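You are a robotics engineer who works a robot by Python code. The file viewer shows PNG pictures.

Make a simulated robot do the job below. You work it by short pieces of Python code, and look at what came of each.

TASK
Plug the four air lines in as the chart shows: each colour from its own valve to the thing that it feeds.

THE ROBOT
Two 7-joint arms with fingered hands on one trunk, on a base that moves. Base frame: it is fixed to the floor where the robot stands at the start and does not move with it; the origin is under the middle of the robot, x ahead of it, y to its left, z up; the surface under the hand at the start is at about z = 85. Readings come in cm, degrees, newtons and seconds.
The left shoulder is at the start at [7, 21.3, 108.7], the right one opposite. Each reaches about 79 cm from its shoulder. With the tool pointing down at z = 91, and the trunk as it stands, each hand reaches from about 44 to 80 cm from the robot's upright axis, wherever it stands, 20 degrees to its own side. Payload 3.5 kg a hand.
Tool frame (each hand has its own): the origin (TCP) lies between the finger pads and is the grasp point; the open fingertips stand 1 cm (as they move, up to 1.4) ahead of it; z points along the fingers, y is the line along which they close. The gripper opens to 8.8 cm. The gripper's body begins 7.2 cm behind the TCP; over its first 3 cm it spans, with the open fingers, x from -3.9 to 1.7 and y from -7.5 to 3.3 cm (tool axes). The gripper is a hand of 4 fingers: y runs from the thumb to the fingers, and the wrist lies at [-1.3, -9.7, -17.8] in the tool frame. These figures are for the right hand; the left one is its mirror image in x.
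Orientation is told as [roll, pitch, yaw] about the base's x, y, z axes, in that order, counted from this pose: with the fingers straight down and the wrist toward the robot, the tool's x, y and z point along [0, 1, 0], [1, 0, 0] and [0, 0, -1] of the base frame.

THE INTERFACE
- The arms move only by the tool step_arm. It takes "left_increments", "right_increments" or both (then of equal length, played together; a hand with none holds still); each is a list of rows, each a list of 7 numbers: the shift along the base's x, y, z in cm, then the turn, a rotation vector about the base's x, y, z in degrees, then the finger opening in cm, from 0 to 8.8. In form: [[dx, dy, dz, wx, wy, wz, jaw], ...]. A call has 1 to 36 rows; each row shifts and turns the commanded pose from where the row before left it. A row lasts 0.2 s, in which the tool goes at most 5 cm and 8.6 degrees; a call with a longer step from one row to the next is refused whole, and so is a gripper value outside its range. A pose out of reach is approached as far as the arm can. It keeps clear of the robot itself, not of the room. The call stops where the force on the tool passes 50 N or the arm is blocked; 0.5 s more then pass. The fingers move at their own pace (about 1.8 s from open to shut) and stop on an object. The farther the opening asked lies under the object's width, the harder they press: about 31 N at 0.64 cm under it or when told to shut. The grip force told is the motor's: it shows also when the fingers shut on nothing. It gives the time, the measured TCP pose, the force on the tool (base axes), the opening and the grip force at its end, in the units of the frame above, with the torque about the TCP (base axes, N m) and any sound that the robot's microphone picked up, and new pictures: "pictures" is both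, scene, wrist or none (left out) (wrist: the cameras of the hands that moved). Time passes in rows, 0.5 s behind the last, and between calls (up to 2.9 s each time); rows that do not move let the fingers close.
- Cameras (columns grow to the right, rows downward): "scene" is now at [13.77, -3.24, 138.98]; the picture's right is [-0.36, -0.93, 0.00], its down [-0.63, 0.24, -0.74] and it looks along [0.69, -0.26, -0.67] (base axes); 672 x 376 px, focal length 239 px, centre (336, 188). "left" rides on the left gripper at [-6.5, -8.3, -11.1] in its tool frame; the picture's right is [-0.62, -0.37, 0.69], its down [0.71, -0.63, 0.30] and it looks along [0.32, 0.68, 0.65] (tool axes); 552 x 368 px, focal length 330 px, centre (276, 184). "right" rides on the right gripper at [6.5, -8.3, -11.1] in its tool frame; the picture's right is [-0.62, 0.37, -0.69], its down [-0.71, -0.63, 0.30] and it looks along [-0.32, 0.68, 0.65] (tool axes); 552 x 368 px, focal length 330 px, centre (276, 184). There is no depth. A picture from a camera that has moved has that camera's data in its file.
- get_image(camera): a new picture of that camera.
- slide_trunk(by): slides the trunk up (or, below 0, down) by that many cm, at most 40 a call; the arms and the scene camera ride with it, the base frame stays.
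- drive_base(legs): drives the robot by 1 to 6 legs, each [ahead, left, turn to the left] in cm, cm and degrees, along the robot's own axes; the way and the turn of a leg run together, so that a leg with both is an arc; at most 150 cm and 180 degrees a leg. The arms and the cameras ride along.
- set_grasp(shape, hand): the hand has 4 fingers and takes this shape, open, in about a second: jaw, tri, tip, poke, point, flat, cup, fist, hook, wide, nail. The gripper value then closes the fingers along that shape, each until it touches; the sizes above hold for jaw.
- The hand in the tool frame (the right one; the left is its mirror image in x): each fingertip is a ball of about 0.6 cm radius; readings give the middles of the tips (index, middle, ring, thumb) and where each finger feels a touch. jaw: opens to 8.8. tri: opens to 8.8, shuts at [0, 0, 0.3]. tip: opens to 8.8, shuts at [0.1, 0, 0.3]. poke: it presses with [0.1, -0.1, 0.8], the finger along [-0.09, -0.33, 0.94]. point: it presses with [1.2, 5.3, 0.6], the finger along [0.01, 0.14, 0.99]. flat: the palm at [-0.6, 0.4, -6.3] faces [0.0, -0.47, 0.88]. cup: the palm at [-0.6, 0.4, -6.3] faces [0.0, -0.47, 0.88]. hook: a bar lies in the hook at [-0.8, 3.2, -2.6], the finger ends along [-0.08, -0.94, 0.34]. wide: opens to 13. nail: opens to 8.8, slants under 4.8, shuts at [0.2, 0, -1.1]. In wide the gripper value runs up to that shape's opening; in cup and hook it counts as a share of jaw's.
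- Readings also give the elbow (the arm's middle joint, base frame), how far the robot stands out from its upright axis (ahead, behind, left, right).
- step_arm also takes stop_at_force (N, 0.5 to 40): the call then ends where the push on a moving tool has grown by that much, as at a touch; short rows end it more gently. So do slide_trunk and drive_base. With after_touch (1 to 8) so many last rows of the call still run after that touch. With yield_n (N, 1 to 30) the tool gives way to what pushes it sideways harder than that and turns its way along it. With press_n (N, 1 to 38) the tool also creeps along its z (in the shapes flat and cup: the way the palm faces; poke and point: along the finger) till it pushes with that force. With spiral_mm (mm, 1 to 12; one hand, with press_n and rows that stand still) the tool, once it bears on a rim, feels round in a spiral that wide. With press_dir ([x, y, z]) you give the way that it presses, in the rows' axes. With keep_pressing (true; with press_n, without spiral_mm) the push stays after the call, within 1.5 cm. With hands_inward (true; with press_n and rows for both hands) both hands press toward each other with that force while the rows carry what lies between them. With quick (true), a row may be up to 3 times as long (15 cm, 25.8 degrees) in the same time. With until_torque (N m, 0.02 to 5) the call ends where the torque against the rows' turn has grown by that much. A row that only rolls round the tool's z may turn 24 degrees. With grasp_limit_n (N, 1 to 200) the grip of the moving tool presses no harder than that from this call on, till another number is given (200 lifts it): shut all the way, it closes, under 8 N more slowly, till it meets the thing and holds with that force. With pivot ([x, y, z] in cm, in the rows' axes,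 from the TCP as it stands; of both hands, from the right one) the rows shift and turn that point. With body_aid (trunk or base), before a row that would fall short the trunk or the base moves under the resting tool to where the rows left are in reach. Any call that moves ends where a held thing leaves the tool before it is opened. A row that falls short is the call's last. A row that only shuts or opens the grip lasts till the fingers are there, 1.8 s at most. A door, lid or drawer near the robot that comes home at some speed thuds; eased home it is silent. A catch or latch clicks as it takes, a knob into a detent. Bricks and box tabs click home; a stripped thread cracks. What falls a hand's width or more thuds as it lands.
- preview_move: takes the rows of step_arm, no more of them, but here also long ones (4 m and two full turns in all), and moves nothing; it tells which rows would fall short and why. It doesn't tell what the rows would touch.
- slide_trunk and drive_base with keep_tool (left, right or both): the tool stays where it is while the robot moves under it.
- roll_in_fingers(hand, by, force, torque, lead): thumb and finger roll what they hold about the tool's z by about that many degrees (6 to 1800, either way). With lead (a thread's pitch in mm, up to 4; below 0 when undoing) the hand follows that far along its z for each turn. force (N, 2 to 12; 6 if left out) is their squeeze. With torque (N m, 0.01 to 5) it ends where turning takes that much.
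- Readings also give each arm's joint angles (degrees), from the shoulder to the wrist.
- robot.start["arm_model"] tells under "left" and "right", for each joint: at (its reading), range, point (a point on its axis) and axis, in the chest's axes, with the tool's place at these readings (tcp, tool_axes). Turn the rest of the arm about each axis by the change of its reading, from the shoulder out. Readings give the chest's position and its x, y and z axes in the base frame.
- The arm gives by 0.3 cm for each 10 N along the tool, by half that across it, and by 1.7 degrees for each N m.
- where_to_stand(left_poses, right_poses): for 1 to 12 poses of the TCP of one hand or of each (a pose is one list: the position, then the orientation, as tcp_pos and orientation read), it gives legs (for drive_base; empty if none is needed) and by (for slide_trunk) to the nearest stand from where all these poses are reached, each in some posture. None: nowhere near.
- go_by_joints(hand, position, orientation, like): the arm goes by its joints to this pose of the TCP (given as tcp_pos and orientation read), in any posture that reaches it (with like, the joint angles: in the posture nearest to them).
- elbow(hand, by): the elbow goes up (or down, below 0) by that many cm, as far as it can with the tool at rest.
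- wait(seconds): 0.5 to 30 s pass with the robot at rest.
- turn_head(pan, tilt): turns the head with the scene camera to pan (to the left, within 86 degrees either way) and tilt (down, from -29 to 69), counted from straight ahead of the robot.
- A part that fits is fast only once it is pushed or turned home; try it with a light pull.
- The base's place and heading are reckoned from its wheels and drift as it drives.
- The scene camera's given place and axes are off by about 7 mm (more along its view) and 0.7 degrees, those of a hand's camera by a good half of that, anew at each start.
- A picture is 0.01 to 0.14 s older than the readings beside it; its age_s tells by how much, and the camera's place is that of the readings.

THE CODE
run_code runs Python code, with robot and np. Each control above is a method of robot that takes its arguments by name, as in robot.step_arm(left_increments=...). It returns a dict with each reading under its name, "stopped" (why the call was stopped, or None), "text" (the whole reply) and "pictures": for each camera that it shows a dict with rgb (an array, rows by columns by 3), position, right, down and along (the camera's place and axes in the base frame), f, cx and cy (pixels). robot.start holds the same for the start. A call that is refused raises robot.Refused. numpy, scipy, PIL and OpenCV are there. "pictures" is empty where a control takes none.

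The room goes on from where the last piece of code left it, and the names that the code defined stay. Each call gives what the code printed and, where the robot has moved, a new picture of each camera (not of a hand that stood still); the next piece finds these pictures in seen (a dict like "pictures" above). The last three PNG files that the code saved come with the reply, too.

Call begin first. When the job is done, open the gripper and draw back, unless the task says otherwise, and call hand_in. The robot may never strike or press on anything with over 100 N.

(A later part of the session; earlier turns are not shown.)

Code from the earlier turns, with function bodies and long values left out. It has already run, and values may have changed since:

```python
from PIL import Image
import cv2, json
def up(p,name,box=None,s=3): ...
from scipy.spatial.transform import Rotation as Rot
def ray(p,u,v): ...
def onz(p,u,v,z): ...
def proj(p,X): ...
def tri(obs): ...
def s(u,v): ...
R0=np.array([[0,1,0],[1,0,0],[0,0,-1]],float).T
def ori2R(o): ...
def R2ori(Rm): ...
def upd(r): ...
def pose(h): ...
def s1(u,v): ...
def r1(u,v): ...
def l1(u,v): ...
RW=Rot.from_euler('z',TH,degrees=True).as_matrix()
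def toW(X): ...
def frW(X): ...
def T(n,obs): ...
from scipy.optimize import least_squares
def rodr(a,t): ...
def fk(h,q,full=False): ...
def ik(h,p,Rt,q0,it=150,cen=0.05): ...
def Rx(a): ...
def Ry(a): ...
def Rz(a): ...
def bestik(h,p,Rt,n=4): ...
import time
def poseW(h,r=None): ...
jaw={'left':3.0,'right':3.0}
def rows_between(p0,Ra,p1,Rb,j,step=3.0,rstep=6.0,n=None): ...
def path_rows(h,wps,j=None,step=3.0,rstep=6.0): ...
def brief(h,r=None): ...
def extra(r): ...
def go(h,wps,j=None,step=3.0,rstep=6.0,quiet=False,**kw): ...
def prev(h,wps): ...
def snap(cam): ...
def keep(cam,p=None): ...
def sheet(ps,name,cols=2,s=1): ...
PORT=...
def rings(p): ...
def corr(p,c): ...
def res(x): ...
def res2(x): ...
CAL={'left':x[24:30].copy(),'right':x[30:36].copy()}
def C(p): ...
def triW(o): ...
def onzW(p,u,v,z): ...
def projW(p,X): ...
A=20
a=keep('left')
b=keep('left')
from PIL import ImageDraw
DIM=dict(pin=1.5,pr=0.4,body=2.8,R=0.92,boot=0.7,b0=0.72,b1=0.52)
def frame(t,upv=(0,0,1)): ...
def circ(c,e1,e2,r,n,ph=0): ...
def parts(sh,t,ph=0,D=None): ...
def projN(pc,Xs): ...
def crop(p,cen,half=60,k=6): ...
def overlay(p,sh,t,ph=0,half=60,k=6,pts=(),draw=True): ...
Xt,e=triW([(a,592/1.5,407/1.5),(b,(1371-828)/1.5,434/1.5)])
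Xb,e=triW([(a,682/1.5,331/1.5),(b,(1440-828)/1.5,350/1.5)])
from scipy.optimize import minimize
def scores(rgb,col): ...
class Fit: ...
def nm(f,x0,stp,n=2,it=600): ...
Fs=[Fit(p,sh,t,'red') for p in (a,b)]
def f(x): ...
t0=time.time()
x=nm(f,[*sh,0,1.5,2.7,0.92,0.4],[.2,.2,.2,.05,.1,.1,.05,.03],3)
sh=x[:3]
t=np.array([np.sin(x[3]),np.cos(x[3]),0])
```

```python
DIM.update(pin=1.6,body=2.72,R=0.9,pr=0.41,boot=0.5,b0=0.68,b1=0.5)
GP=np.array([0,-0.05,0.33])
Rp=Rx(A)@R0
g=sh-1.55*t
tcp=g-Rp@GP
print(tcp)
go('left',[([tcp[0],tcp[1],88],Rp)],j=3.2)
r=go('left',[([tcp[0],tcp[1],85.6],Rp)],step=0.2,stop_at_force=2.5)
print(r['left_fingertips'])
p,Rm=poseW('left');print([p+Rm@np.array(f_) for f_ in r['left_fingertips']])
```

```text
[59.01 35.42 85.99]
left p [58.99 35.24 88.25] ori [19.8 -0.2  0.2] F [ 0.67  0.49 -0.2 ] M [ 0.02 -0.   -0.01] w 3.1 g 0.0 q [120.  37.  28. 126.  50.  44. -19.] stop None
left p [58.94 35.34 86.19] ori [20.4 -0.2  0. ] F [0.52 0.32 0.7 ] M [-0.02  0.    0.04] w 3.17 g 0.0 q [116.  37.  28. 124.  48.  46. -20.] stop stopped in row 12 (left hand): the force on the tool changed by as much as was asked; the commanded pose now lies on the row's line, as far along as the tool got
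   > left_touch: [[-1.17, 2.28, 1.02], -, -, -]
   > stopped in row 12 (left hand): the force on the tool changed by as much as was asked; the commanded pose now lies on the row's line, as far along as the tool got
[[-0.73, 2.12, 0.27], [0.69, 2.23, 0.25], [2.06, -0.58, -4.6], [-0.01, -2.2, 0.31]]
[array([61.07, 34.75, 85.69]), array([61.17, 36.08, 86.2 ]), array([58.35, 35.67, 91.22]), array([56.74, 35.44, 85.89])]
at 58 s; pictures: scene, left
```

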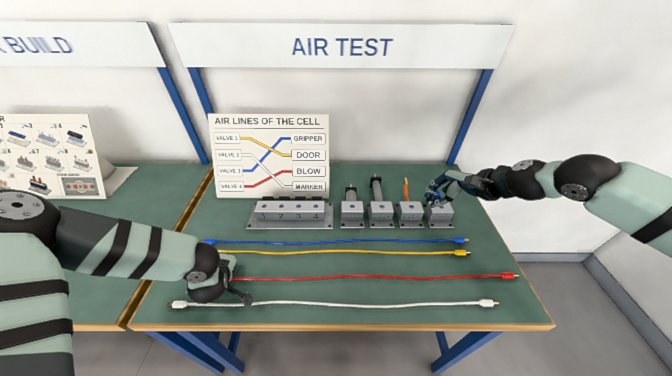

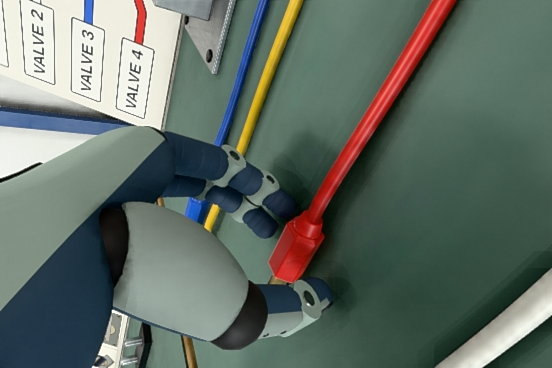

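```python
def still(h,j,n=1,**kw):
    jaw[h]=j
    r=upd(robot.step_arm(**{h+'_increments':[[0,0,0,0,0,0,j]]*n},**kw));brief(h);extra(r);return r
def rel(h,d,rv=(0,0,0),n=1,j=None,**kw):
    if j is not None: jaw[h]=j
    rows=[[*map(float,frW(np.array(d,float)/n)),*map(float,frW(np.array(rv,float)/n)),float(jaw[h])] for _ in range(n)]
    r=upd(robot.step_arm(**{h+'_increments':rows},**kw));brief(h);extra(r);return r
r=still('left',0,3,grasp_limit_n=6);print(r['left_fingertips'])
a1=keep('left')
r=still('left',0,3,grasp_limit_n=20);print(r['left_fingertips'])
a2=keep('left')
sheet([overlay(p,sh,t) for p in (a1,a2)],'a.png')
```

```text
left p [58.92 35.31 86.38] ori [20.4 -0.2  0. ] F [ 1.62 -0.53  2.9 ] M [-0.01  0.01 -0.03] w 0.94 g 6.0 q [116.  37.  28. 124.  48.  46. -20.] stop None
   > left_mean force: [1.39, -0.51, 2.72]
   > left_touch: [[-0.9, 0.79, 0.39], [0.68, 0.67, 0.56], -, [-0.1, -0.94, 0.43]]
   > right_mean force: [-0.1, 0.11, -0.15]
[[-0.75, 1.08, 0.41], [0.69, 0.89, 0.35], [2.12, -0.61, -4.96], [0.05, -1.31, 0.16]]
left p [58.87 35.3  86.37] ori [20.4 -0.1  0. ] F [ 0.01 -1.08  4.1 ] M [ 0.01 -0.02  0.  ] w 0.74 g 20.2 q [116.  37.  28. 124.  48.  46. -20.] stop None
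   > left_mean force: [0.51, -0.52, 2.89]
   > left_touch: [[-0.74, 0.8, 0.31], [1.0, 0.61, 0.76], -, [0.04, -0.95, 0.33]]
   > right_mean force: [-0.19, 0.11, 0.06]
[[-0.75, 1.08, 0.41], [0.95, 0.82, 0.25], [2.15, -0.43, -5.53], [-0.01, -1.17, 0.23]]
at 61 s; pictures: scene, left, a.png
```

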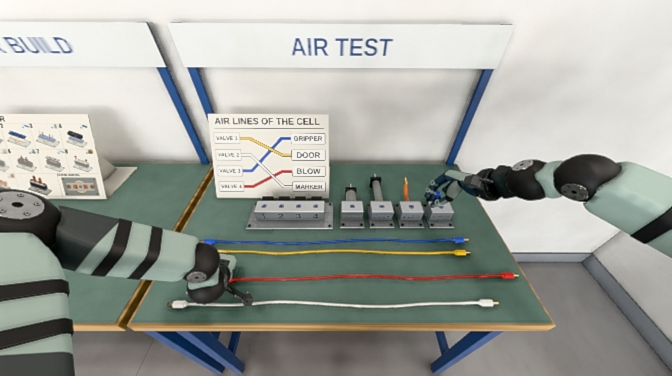

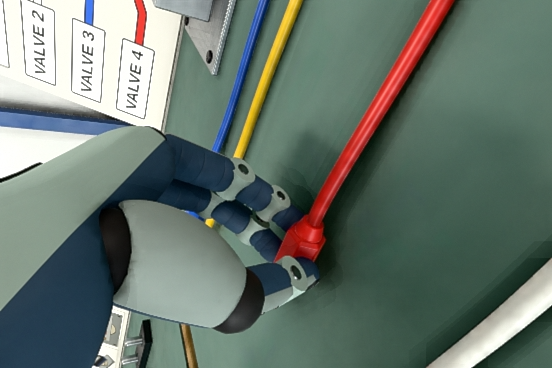

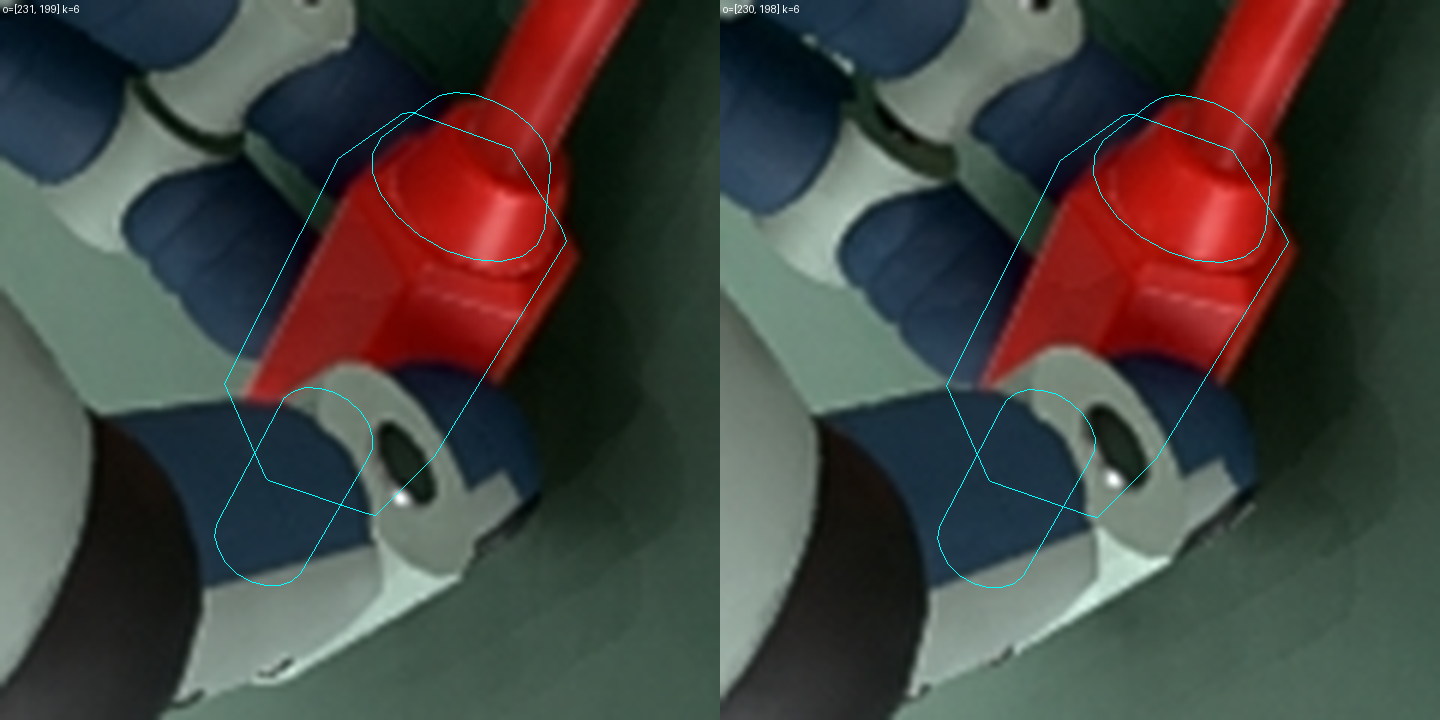

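```python
p,Rm=poseW('left');sh_t=Rm.T@(sh+[-0.1,0,0]-p);t_t=Rm.T@t;print(sh_t,t_t)
r=rel('left',[0,-0.5,4],n=6);print(r['left_fingertips'])
a1=keep('left')
r=rel('left',[0,-2,6],n=4);print(r['left_fingertips'])
a2=keep('left')
def held(p,h='left'):
    P_,Rm=p[h+'W'] if h+'W' in p else poseW(h)
    return P_+Rm@sh_t,Rm@t_t
def ovh(p):
    P_,Rm=p['tcp'];P_=toW(P_);Rm=RW.T@Rm
    return overlay(p,P_+Rm@sh_t,Rm@t_t)
sheet([ovh(a1),ovh(a2)],'a.png')
```

```text
[ 1.43 -0.02  1.27] [ 0.94 -0.    0.35]
left p [59.11 34.89 90.4 ] ori [20.4 -0.1  0. ] F [-0.23  0.56 -0.3 ] M [0.03 0.01 0.  ] w 0.69 g 14.1 q [124.  36.  29. 128.  54.  41. -16.] stop None
   > left_touch: [[-0.84, 0.75, 0.23], [0.68, 0.51, 0.79], -, [-0.08, -0.93, 0.34]]
[[-0.75, 1.08, 0.41], [0.7, 0.76, 0.29], [2.15, -0.43, -5.53], [-0.05, -1.26, 0.22]]
left p [58.75 32.95 96.24] ori [20.4 -0.1  0. ] F [-0.3  0.2 -0.1] M [-0.02  0.   -0.01] w 0.69 g 13.7 q [134.  33.  32. 133.  60.  30.  -9.] stop None
   > left_touch: [[-0.75, 0.75, 0.25], [0.71, 0.53, 0.69], -, [-0.12, -0.93, 0.39]]
[[-0.75, 1.08, 0.41], [0.7, 0.76, 0.29], [2.15, -0.43, -5.53], [-0.05, -1.26, 0.22]]
at 64 s; pictures: scene, left, a.png
```

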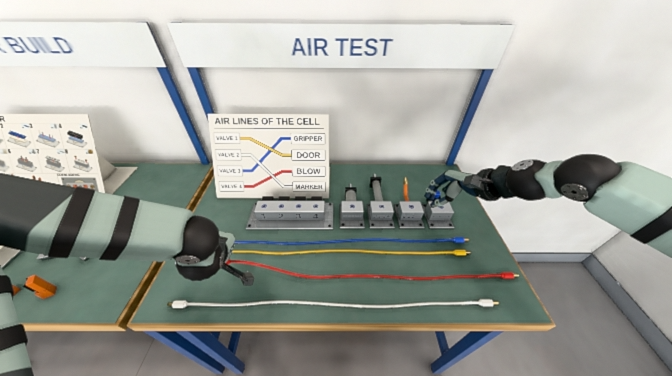

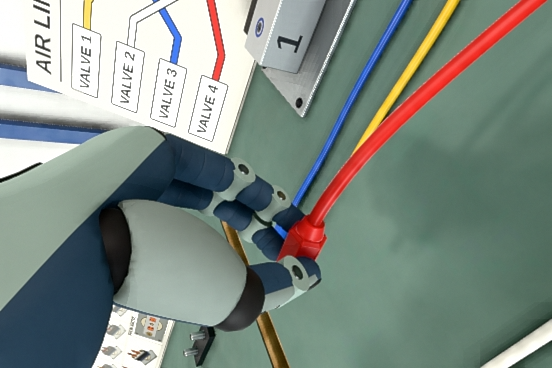

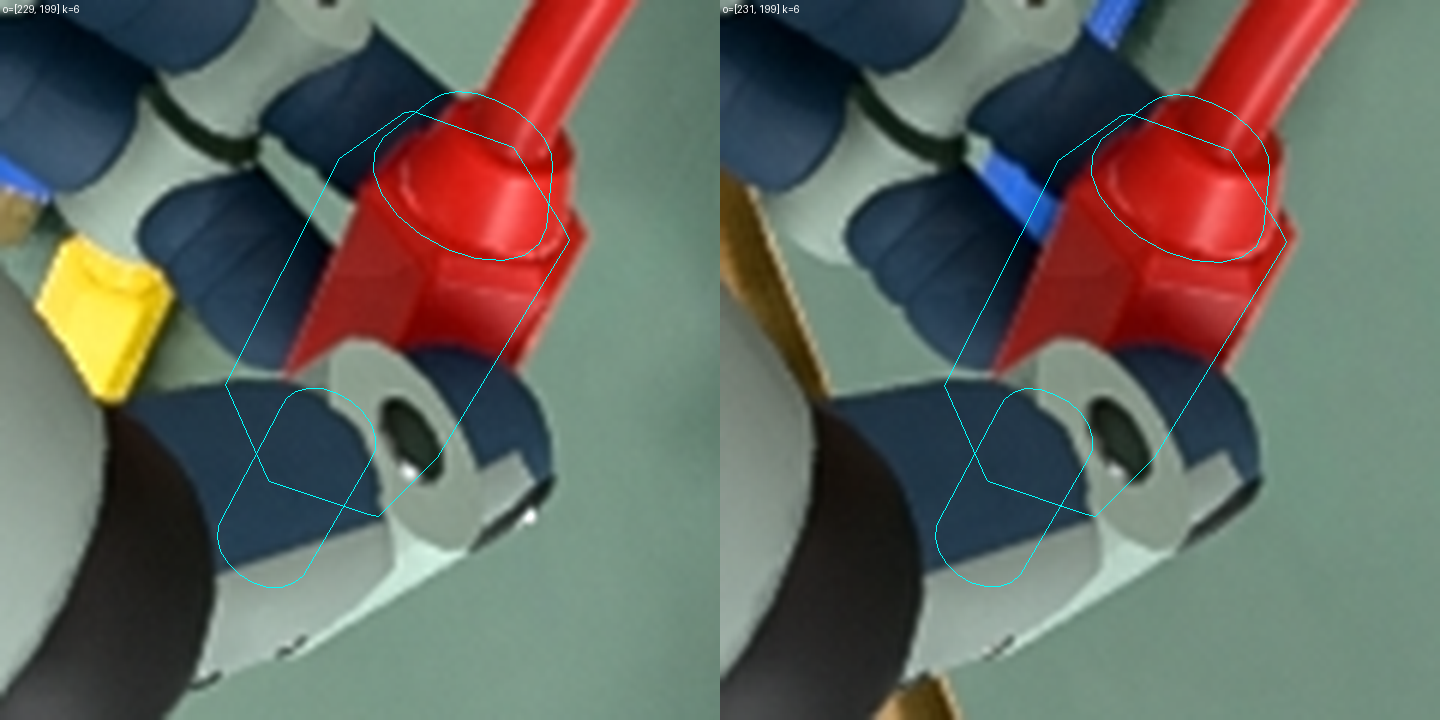

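```python
YAW=35
Ri=Rz(YAW)@Rx(A-90)@R0
tip_t=sh_t+1.6*t_t
tgt=PORT['v4']+[0,0,3.5]-Ri@tip_t
print(tgt)
prev('left',[([68,24,102],Rz(15)@Rx(-25)@R0),(tgt+[-2,1,2],Ri),(tgt,Ri)])
r=go('left',[([68,24,102],Rz(15)@Rx(-25)@R0),(tgt+[-2,1,2],Ri),(tgt,Ri)],step=1.5,rstep=4)
print(r['left_fingertips'])
a1=keep('left');b1=keep('right')
sheet([ovh(a1),overlay(b1,*held(b1))],'a.png')
```

```text
[81.86 12.26 96.95]
every row is in reach
left fingertips at the last pose, as now bent (base frame): [[81.8, -19.9, 97.7], [81.4, -19.4, 96.3], [78.9, -13.9, 96.9], [79.5, -20.0, 97.1]]
left p [82.04 12.21 97.14] ori [-70.   -0.2  34.9] F [ 0.13 -0.06 -0.3 ] M [-0.   -0.04  0.04] w 0.7 g 13.9 q [ 92.  30.  52.  87. -15.  39.   5.] stop None
   > left_touch: [[-0.72, 0.75, 0.4], [0.8, 0.61, 0.72], -, [-0.05, -0.79, 0.39]]
[[-0.75, 1.08, 0.41], [0.7, 0.79, 0.44], [2.15, -0.43, -5.53], [-0.01, -1.21, 0.19]]
at 71 s; pictures: scene, left, a.png
```

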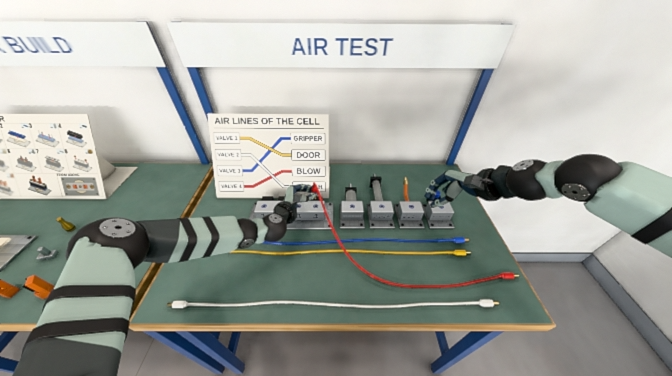

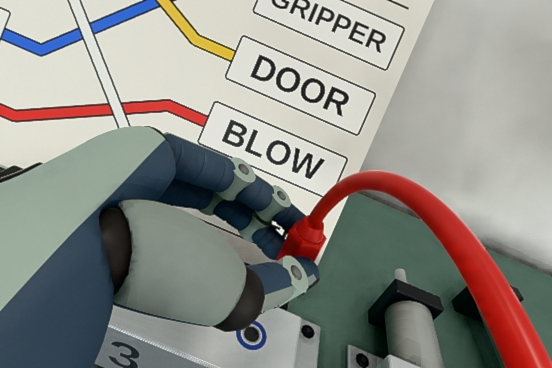

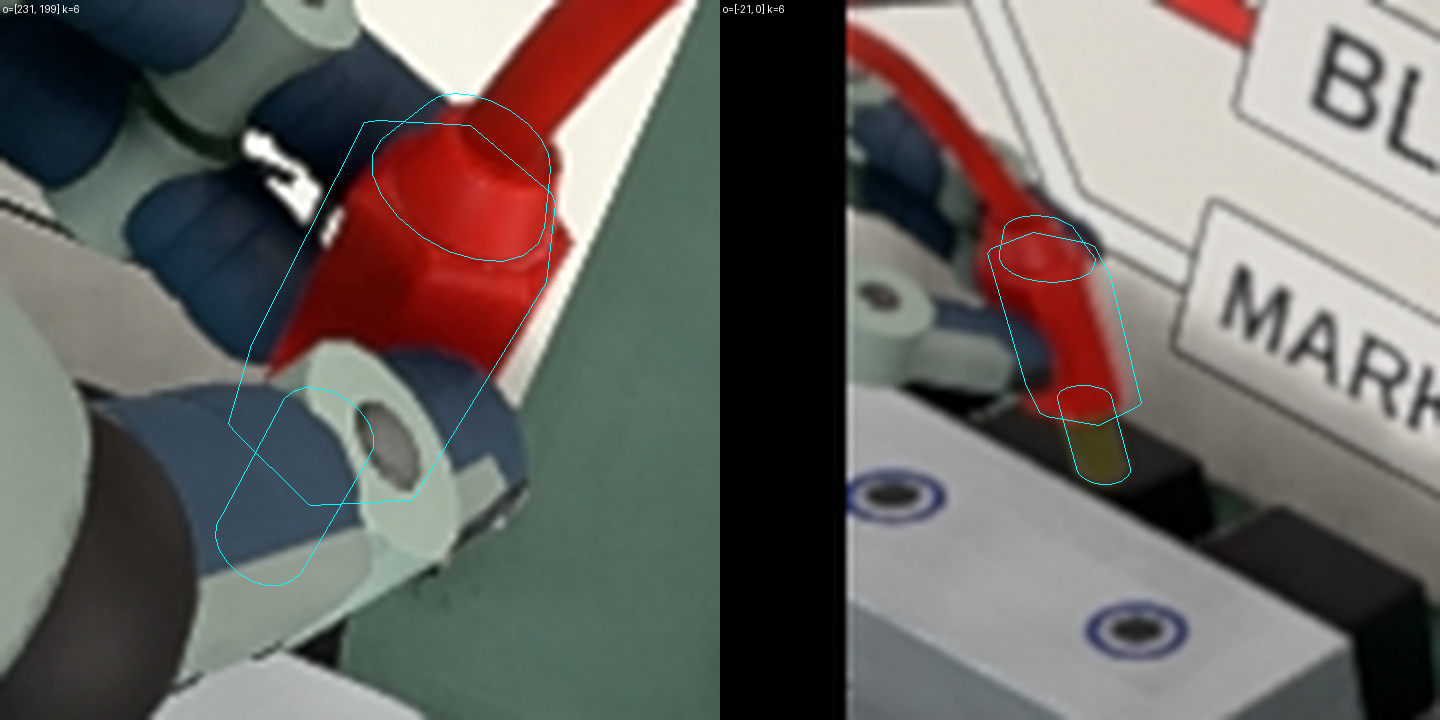

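```python
CAMT={'right':np.array([6.5,-8.3,-11.1]),'left':np.array([-6.5,-8.3,-11.1])}
def lookpose(h,target,psi,dist=25,pitch=30,side=0.15):
    sg=1 if h=='right' else -1
    los=np.array([side*sg,0.55,0.88]);los/=np.linalg.norm(los)
    Rm=Rz(psi-sg*np.degrees(np.arctan2(side,0.9)))@Ry(-pitch)@R0
    cam=np.array(target)-Rm@los*dist
    return cam-Rm@CAMT[h],Rm
def fixcam(p,verbose=True):
    pc=corr(p,CAL[p['cam']]);o=[]
    for (u,v,a_,b_) in rings(p):
        X=toW(onz(pc,u,v,90.07));n=min(PORT,key=lambda n:np.linalg.norm(X-PORT[n]))
        if np.linalg.norm(X-PORT[n])<1.2: o.append((n,u,v,X-PORT[n]))
    if verbose: print(p['cam'],[(n,np.round(d[:2],2).tolist()) for n,u,v,d in o])
    if not o: return p
    def rs(c):
        q=corr(pc,c);return np.r_[np.concatenate([(proj(q,frW(PORT[n]))-[u,v])/0.4 for n,u,v,d in o]),c/[.12,.12,.12,.2,.2,.2]]
    p['fix']=least_squares(rs,np.zeros(6)).x
    return p
def C(p):
    q=corr(p,CAL[p['cam']])
    return corr(q,p['fix']) if 'fix' in p else q
look=PORT['v4']+[0,0,4]
w1=lookpose('right',look,70,25);w2=lookpose('right',look,22,25,pitch=25)
print(w1[0],w2[0])
prev('right',[(w1[0]+[-4,-4,4],w1[1]),w1,(w1[0]+[-4,-2,3],w1[1]),w2])
```

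```text
[ 86.54  -1.23 100.22] [ 76.1   -0.03 100.99]
every row is in reach
right fingertips at the last pose, as now bent (base frame): [[72.0, -28.1, 101.4], [71.7, -29.6, 101.3], [67.7, -30.2, 105.0], [69.4, -28.4, 100.3]]
at 72 s; pictures: scene
```

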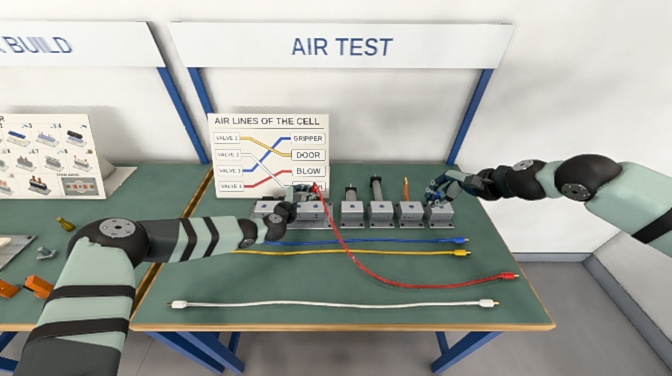

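```python
w1=lookpose('right',look,62,25)
go('right',[(w1[0]+[-4,-4,4],w1[1]),w1])
b1=fixcam(keep('right'))
go('right',[w2])
b2=fixcam(keep('right'))
a1=fixcam(keep('left'))
sh,t=held(a1)
sheet([overlay(p,sh,t,pts=[PORT['v4']],half=55,k=5) for p in (b1,b2,a1)],'a.png',3)
sheet([b1,b2],'b.png')
```

```text
right p [ 84.97  -1.67 100.13] ori [ -0.2 -30.   52.6] F [-0.19 -0.08 -0.5 ] M [ 0.04 -0.    0.  ] w 1.6 g 0.0 q [ 96.  25.  56.  58.  -8. -23. -76.] stop None
   > left_touch: [[-0.72, 0.73, 0.36], [0.75, 0.6, 0.83], -, [-0.08, -0.8, 0.42]]
right [('G', [-0.04, -0.17]), ('v4', [-0.06, -0.24])]
right p [ 75.9    0.02 101.19] ori [  0.1 -24.9  12.2] F [ 0.78  0.21 -0.2 ] M [ 0.02 -0.01 -0.03] w 1.6 g 0.0 q [107.  27.  64. 103.  35.  42. -38.] stop None
   > left_touch: [[-0.79, 0.7, 0.41], [0.72, 0.64, 0.91], -, [-0.18, -0.74, 0.29]]
right [('G', [-0.0, -0.1]), ('v4', [-0.0, -0.08])]
left []
at 78 s; pictures: scene, right, a.png, b.png
```

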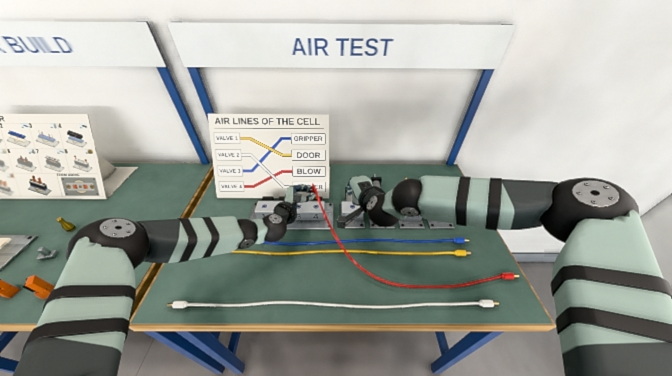

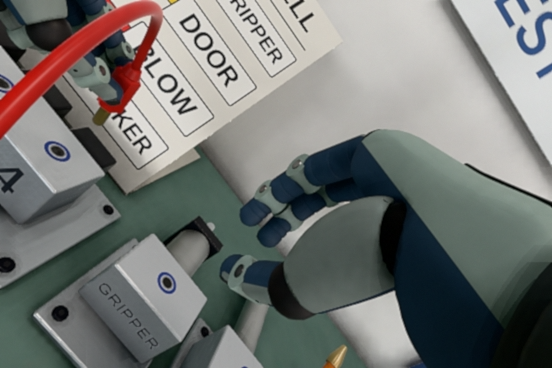

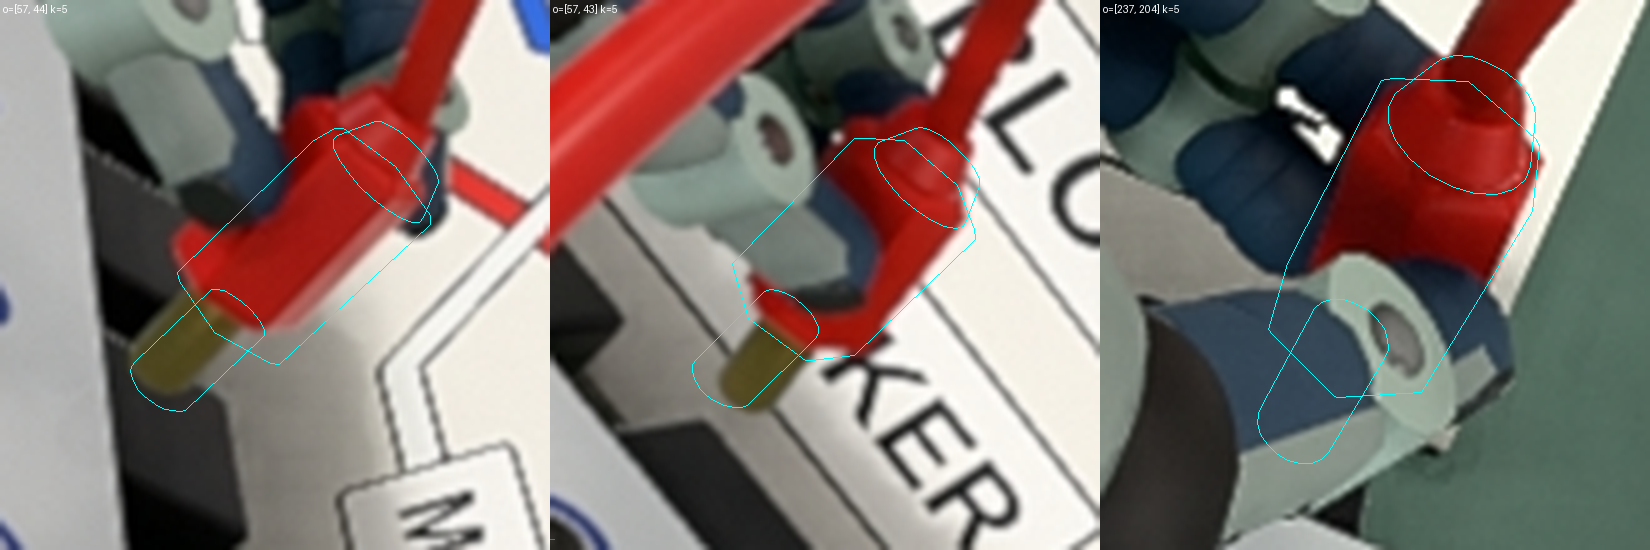

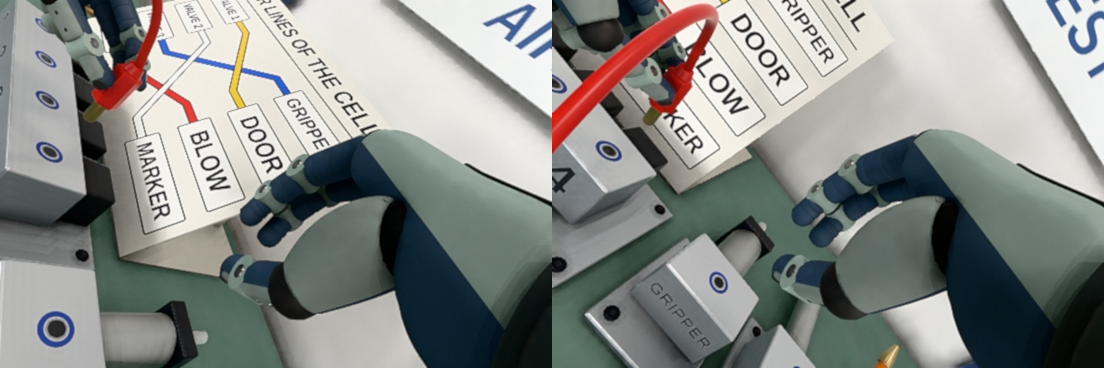

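```python
def fitplug(ps,sh,t,col,half=55,free='all',ph0=(0,20,40),pinw=2.0):
    Fs=[Fit(p,sh,t,col,half,k=3) for p in ps]
    for F in Fs: F.br=F.br*pinw
    t0_,e1,e2=frame(t)
    def unpack(x):
        tt=t0_+e1*x[3]+e2*x[4];tt/=np.linalg.norm(tt);return x[:3],tt,x[5]
    f=lambda x:-sum(F.score(*unpack(x)) for F in Fs)
    best=None
    for ph in ph0:
        x=nm(f,[*sh,0,0,ph],[.2,.2,.2,.08,.08,12],2,300)
        if best is None or f(x)<f(best): best=x
    return unpack(best)
Xt,e=triW([(b1,57+158/5,44+365/5),(b2,57+195/5,43+388/5)]);print(Xt,e)
Xb,e=triW([(b1,57+398/5,44+118/5),(b2,57+390/5,43+130/5),(a1,237+378/5,204+88/5)]);print(Xb,e,np.linalg.norm(Xt-Xb))
t=(Xt-Xb)/np.linalg.norm(Xt-Xb);sh=Xt-1.6*t;print(sh,t)
t0=time.time()
sh2,t2,ph=fitplug([b1,b2,a1],sh,t,'red');print(sh2,t2,ph,sh2+1.6*t2,time.time()-t0)
sheet([overlay(p,sh2,t2,ph,half=55,k=5) for p in (b1,b2,a1)],'a.png',3)
p,Rm=poseW('left');print(Rm.T@(sh2-p),Rm.T@t2)
```

```text
[82.1  11.22 94.28] [[0.1, -0.1], [-0.0, 0.1]]
[82.22 11.84 98.76] [[0.3, -0.4], [-0.1, 0.8], [-0.3, -0.3]] 4.527196865811791
[82.14 11.44 95.86] [-0.03 -0.14 -0.99]
[82.22 11.47 95.58] [ 0.02 -0.13 -0.99] 10.327243007143018 [82.25 11.26 93.99] 8.283901929855347
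[ 1.13 -0.41  1.12] [ 0.89 -0.06  0.45]
at 78 s; pictures: a.png
```

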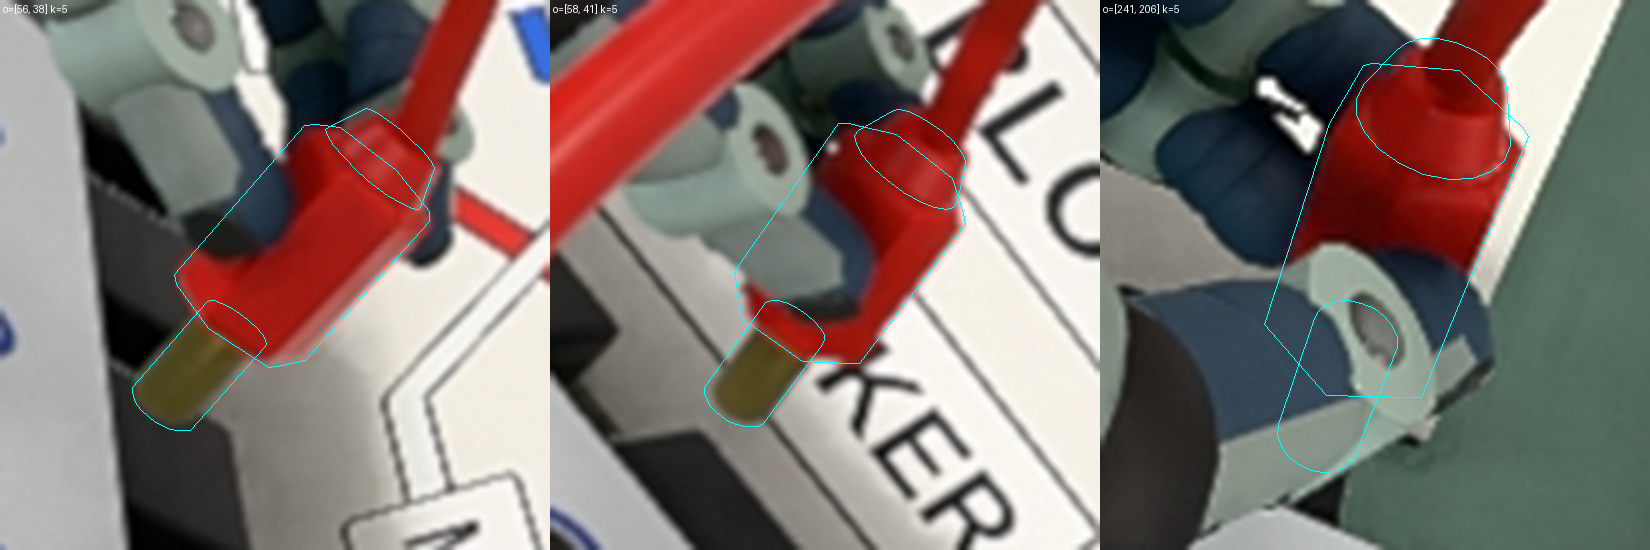

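```python
def align(h,tip,t,goal,n=6,axis=(0,0,-1),**kw):
    p,Rm=poseW(h);t=np.array(t)/np.linalg.norm(t);ax=np.array(axis,float)
    c=np.cross(t,ax);ang=np.arcsin(np.linalg.norm(c));rv=c/max(np.linalg.norm(c),1e-9)*ang
    Q=Rot.from_rotvec(rv).as_matrix()
    pn=np.array(goal)-Q@(np.array(tip)-p)
    return rel(h,pn-p,np.degrees(rv),n=n,**kw)
t=np.array([0.0,-0.135,-0.99]);tip=np.array([82.2,11.25,94.05])
r=align('left',tip,t,PORT['v4']+[0,0,0.8])
b2=fixcam(keep('right'))
go('right',[w1],quiet=True)
b1=fixcam(keep('right'));a1=keep('left')
t=np.array([0,0,-1.]);sh=PORT['v4']+[0,0,2.4]
sh2,t2,ph=fitplug([b1,b2,a1],sh,t,'red',ph0=(10,40));print(sh2-PORT['v4'],t2,ph,sh2+1.6*t2-PORT['v4'])
sheet([overlay(p,sh2,t2,ph,half=55,k=5,pts=[PORT['v4']]) for p in (b1,b2,a1)],'a.png',3)
```

```text
left p [82.15 12.33 94.25] ori [-63.6  -4.5  34.6] F [ 0.13 -0.59 -0.5 ] M [ 0.01 -0.01 -0.02] w 0.68 g 14.1 q [ 90.  27.  51.  84. -13.  40.  -0.] stop None
   > left_touch: [[-0.84, 0.69, 0.23], [0.78, 0.66, 0.86], -, [-0.14, -0.79, 0.26]]
right [('G', [0.0, -0.1])]
right [('G', [-0.06, -0.01])]
[0.42 0.1  2.47] [ 0.14 -0.03 -0.99] 1.460337733387069 [0.64 0.05 0.89]
at 83 s; pictures: scene, right, left, a.png
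```

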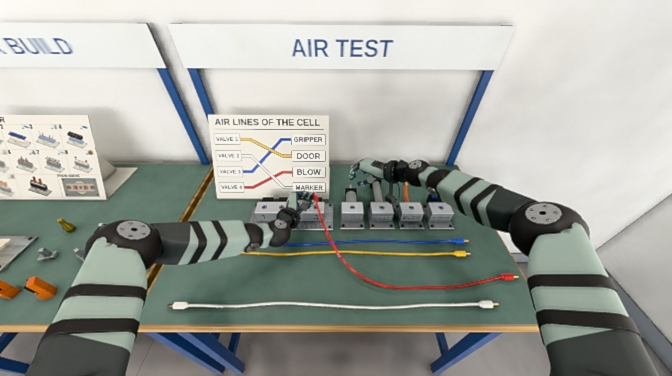

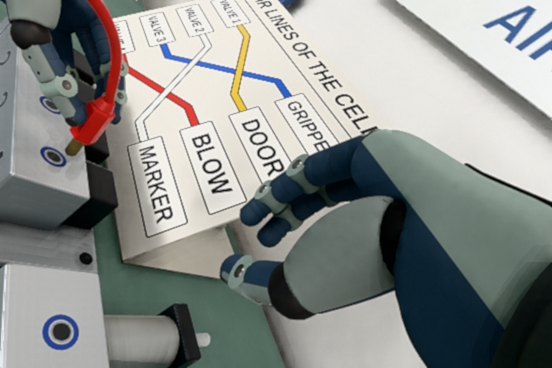

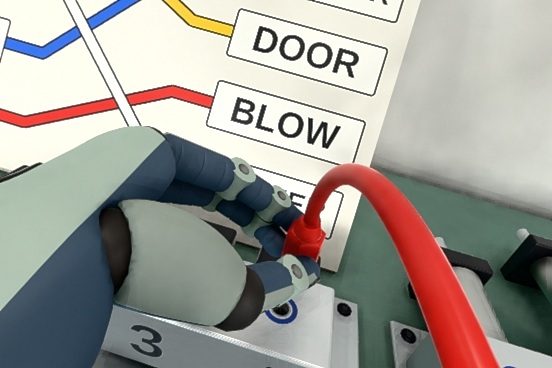

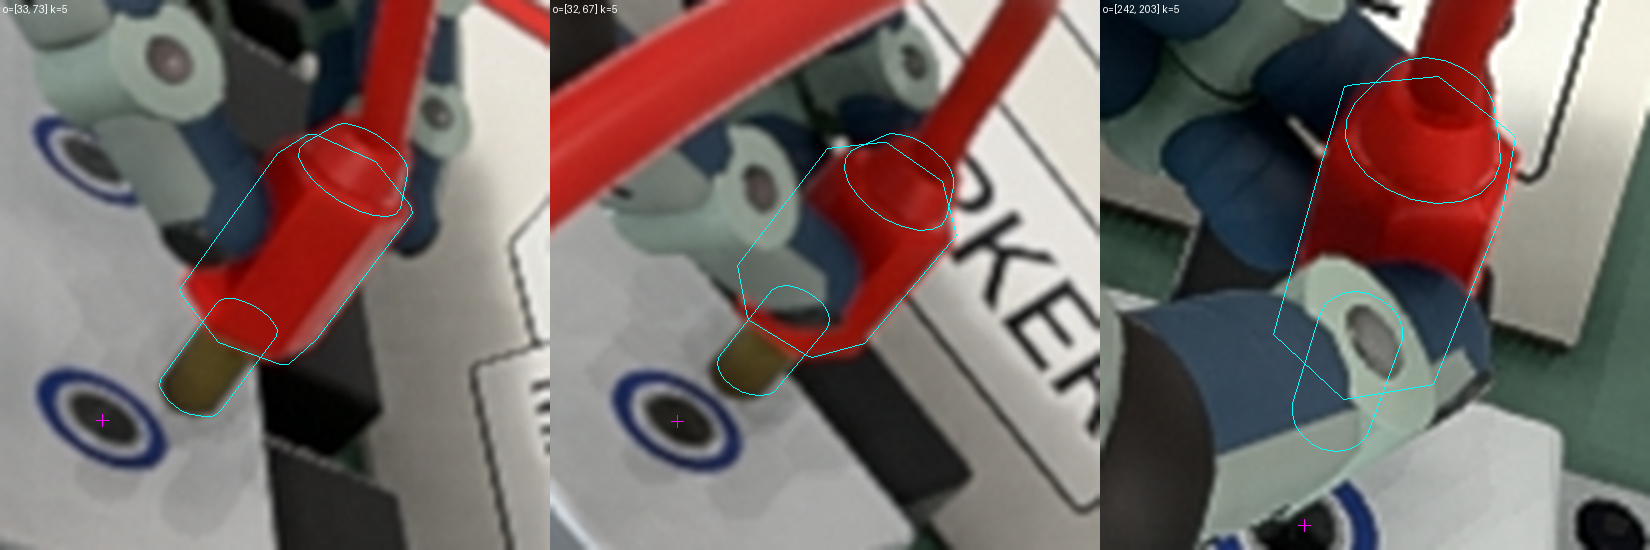

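```python
r=upd(robot.wait(seconds=3));brief('left');extra(r);print(r['left_fingertips'])
b3=fixcam(keep('right'));a3=keep('left')
sheet([overlay(p,sh2,t2,ph,half=55,k=5,pts=[PORT['v4']]) for p in (b1,b3,a1,a3)],'a.png',2)
```

```text
left p [82.14 12.31 94.24] ori [-63.6  -4.5  34.6] F [ 0.26 -0.11 -0.3 ] M [-0.04 -0.04 -0.01] w 0.66 g 14.0 q [ 90.  27.  51.  84. -13.  40.  -0.] stop None
   > left_mean force: [-0.09, 0.1, -0.3]
   > left_touch: [[-0.8, 0.65, 0.27], [0.61, 0.51, 0.9], -, [-0.12, -0.83, 0.26]]
   > right_mean force: [0.11, -0.02, -0.12]
[[-0.8, 1.06, 0.45], [0.73, 0.73, 0.38], [2.15, -0.43, -5.53], [-0.11, -1.12, 0.16]]
right [('G', [0.03, -0.19])]
at 86 s; pictures: scene, a.png
```

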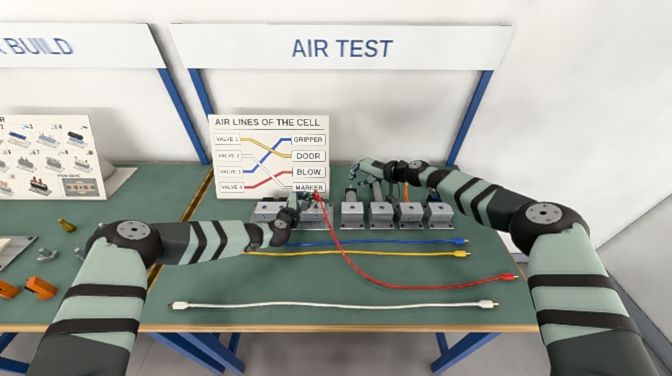

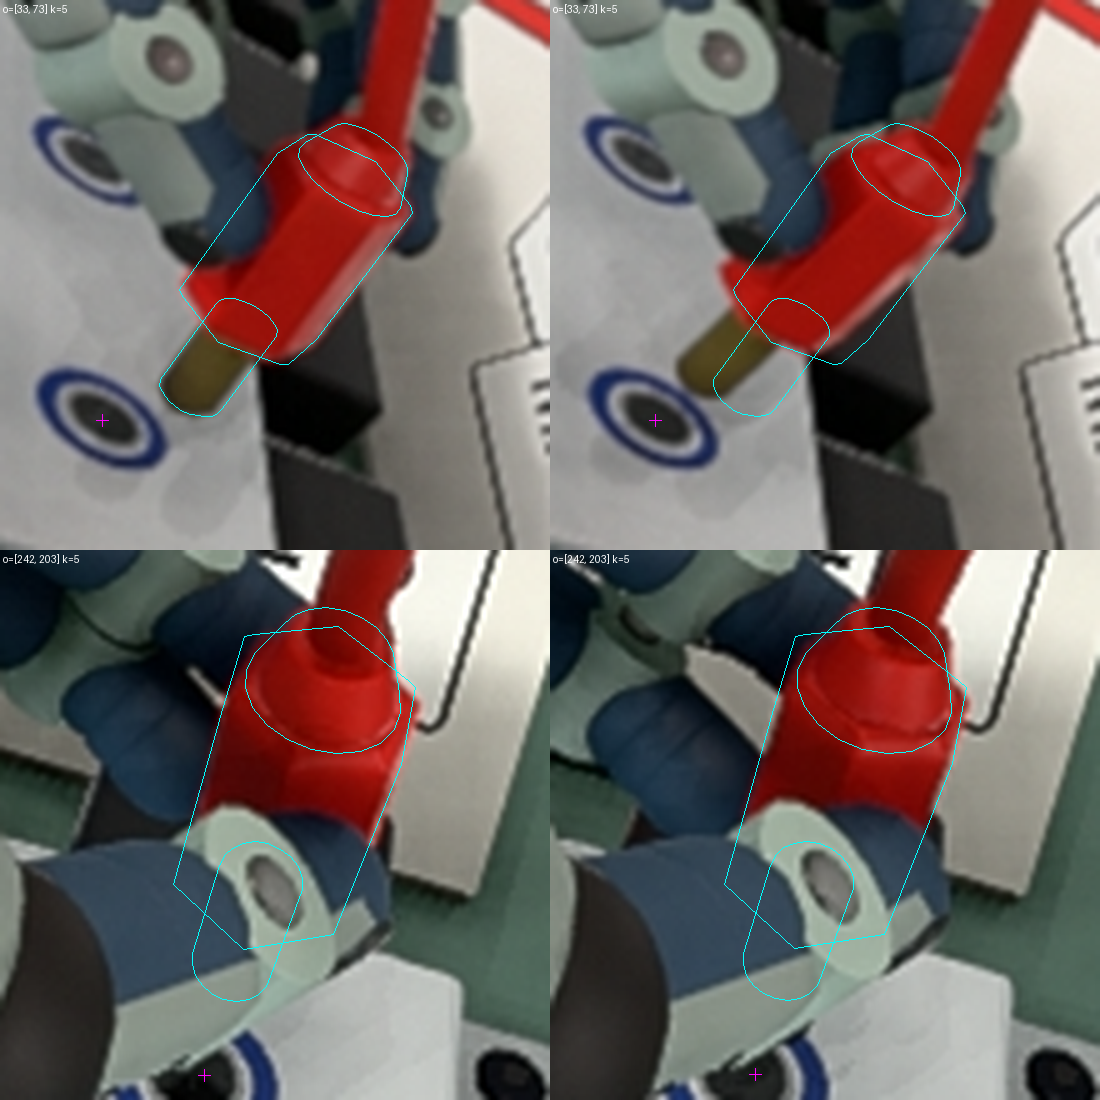

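```python
ims=[]
for i in range(8):
    r=upd(robot.wait(seconds=0.6));b=snap('right');b['cam']='right';b['fix']=b3['fix']
    print(r['time'],r['left_fingertips'],r['left_grip_force'],r['left_width'])
    ims.append(overlay(b,sh2,t2,ph,half=50,k=4,pts=[PORT['v4']]))
sheet(ims,'a.png',4)
```

```text
86.7 [[-0.85, 1.2, 0.38], [0.53, 0.91, 0.25], [2.15, -0.43, -5.53], [-0.18, -1.15, 0.18]] 14.2 0.67
87.7 [[-0.74, 1.01, 0.46], [0.52, 0.92, 0.46], [2.15, -0.43, -5.53], [-0.2, -1.15, 0.09]] 13.7 0.76
88.4 [[-0.74, 1.01, 0.46], [0.52, 0.92, 0.46], [2.15, -0.43, -5.53], [-0.2, -1.15, 0.09]] 14.0 0.76
89.0 [[-0.73, 1.0, 0.4], [0.52, 0.92, 0.46], [2.15, -0.43, -5.53], [-0.03, -1.13, 0.19]] 13.7 0.7
89.6 [[-0.73, 1.0, 0.4], [0.52, 0.92, 0.46], [2.15, -0.43, -5.53], [-0.03, -1.13, 0.19]] 14.1 0.64
90.2 [[-0.91, 1.08, 0.41], [0.52, 0.92, 0.46], [2.15, -0.43, -5.53], [-0.04, -1.11, 0.25]] 13.7 0.66
90.9 [[-0.91, 1.08, 0.41], [0.52, 0.92, 0.46], [2.15, -0.43, -5.53], [-0.04, -1.11, 0.25]] 13.7 0.66
91.9 [[-0.85, 1.01, 0.41], [0.42, 0.98, 0.25], [2.15, -0.43, -5.53], [-0.2, -1.24, 0.21]] 13.7 0.66
at 92 s; pictures: scene, a.png
```

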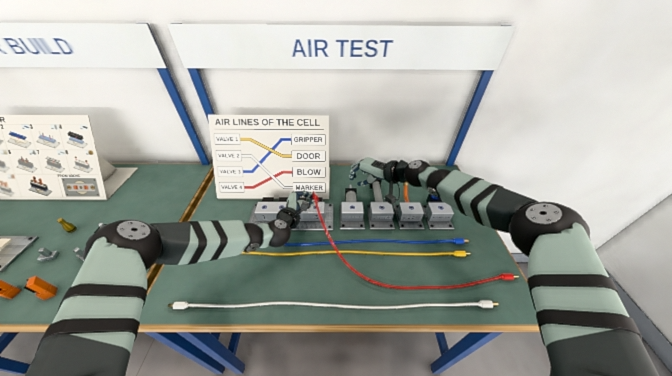

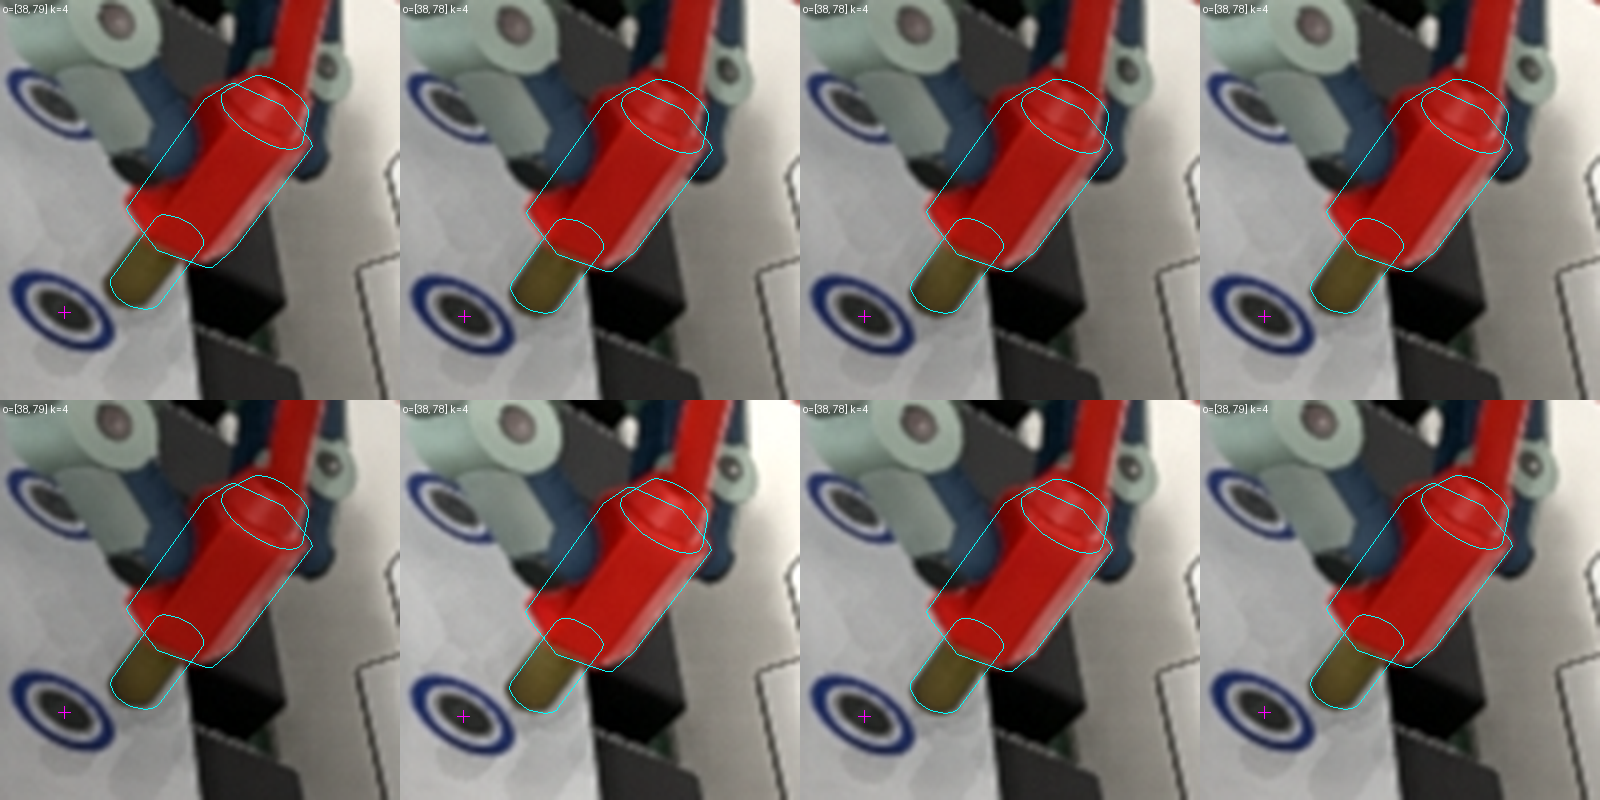

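```python
b1=fixcam(keep('right'));a1=keep('left')
sh2,t2,ph=fitplug([b1,a1],sh2,t2,'red',ph0=(5,));print(sh2-PORT['v4'],t2,ph,sh2+1.6*t2-PORT['v4'])
r=align('left',PORT['v4']+[0.58,0.08,0.92],[0.13,-0.01,-0.99],PORT['v4']+[0,0,0.45])
b1=fixcam(keep('right'));a1=keep('left')
t=np.array([0,0,-1.]);sh=PORT['v4']+[0,0,2.05]
sh2,t2,ph=fitplug([b1,a1],sh,t,'red',ph0=(5,));print(sh2-PORT['v4'],t2,ph,sh2+1.6*t2-PORT['v4'])
sheet([overlay(p,sh,t,ph,half=55,k=6,pts=[PORT['v4']]) for p in (b1,a1)],'a.png',2)
```

```text
right [('G', [0.03, -0.19])]
[0.35 0.03 2.6 ] [ 0.14 -0.06 -0.99] -1.5059743099522735 [ 0.57 -0.08  1.02]
left p [81.82 11.95 93.68] ori [-59.4   1.   34.5] F [-0.13 -0.48  0.6 ] M [ 0.   -0.01 -0.01] w 0.65 g 14.1 q [91. 28. 55. 85.  0. 36.  6.] stop None
   > left_touch: [[-0.84, 0.8, 0.27], [0.15, 0.52, 0.89], -, [-0.27, -0.82, 0.34]]
right [('G', [0.02, -0.19])]
[-0.16 -0.24  2.1 ] [ 0. -0. -1.] 2.145858273487521 [-0.16 -0.24  0.5 ]
at 93 s; pictures: scene, left, a.png
```

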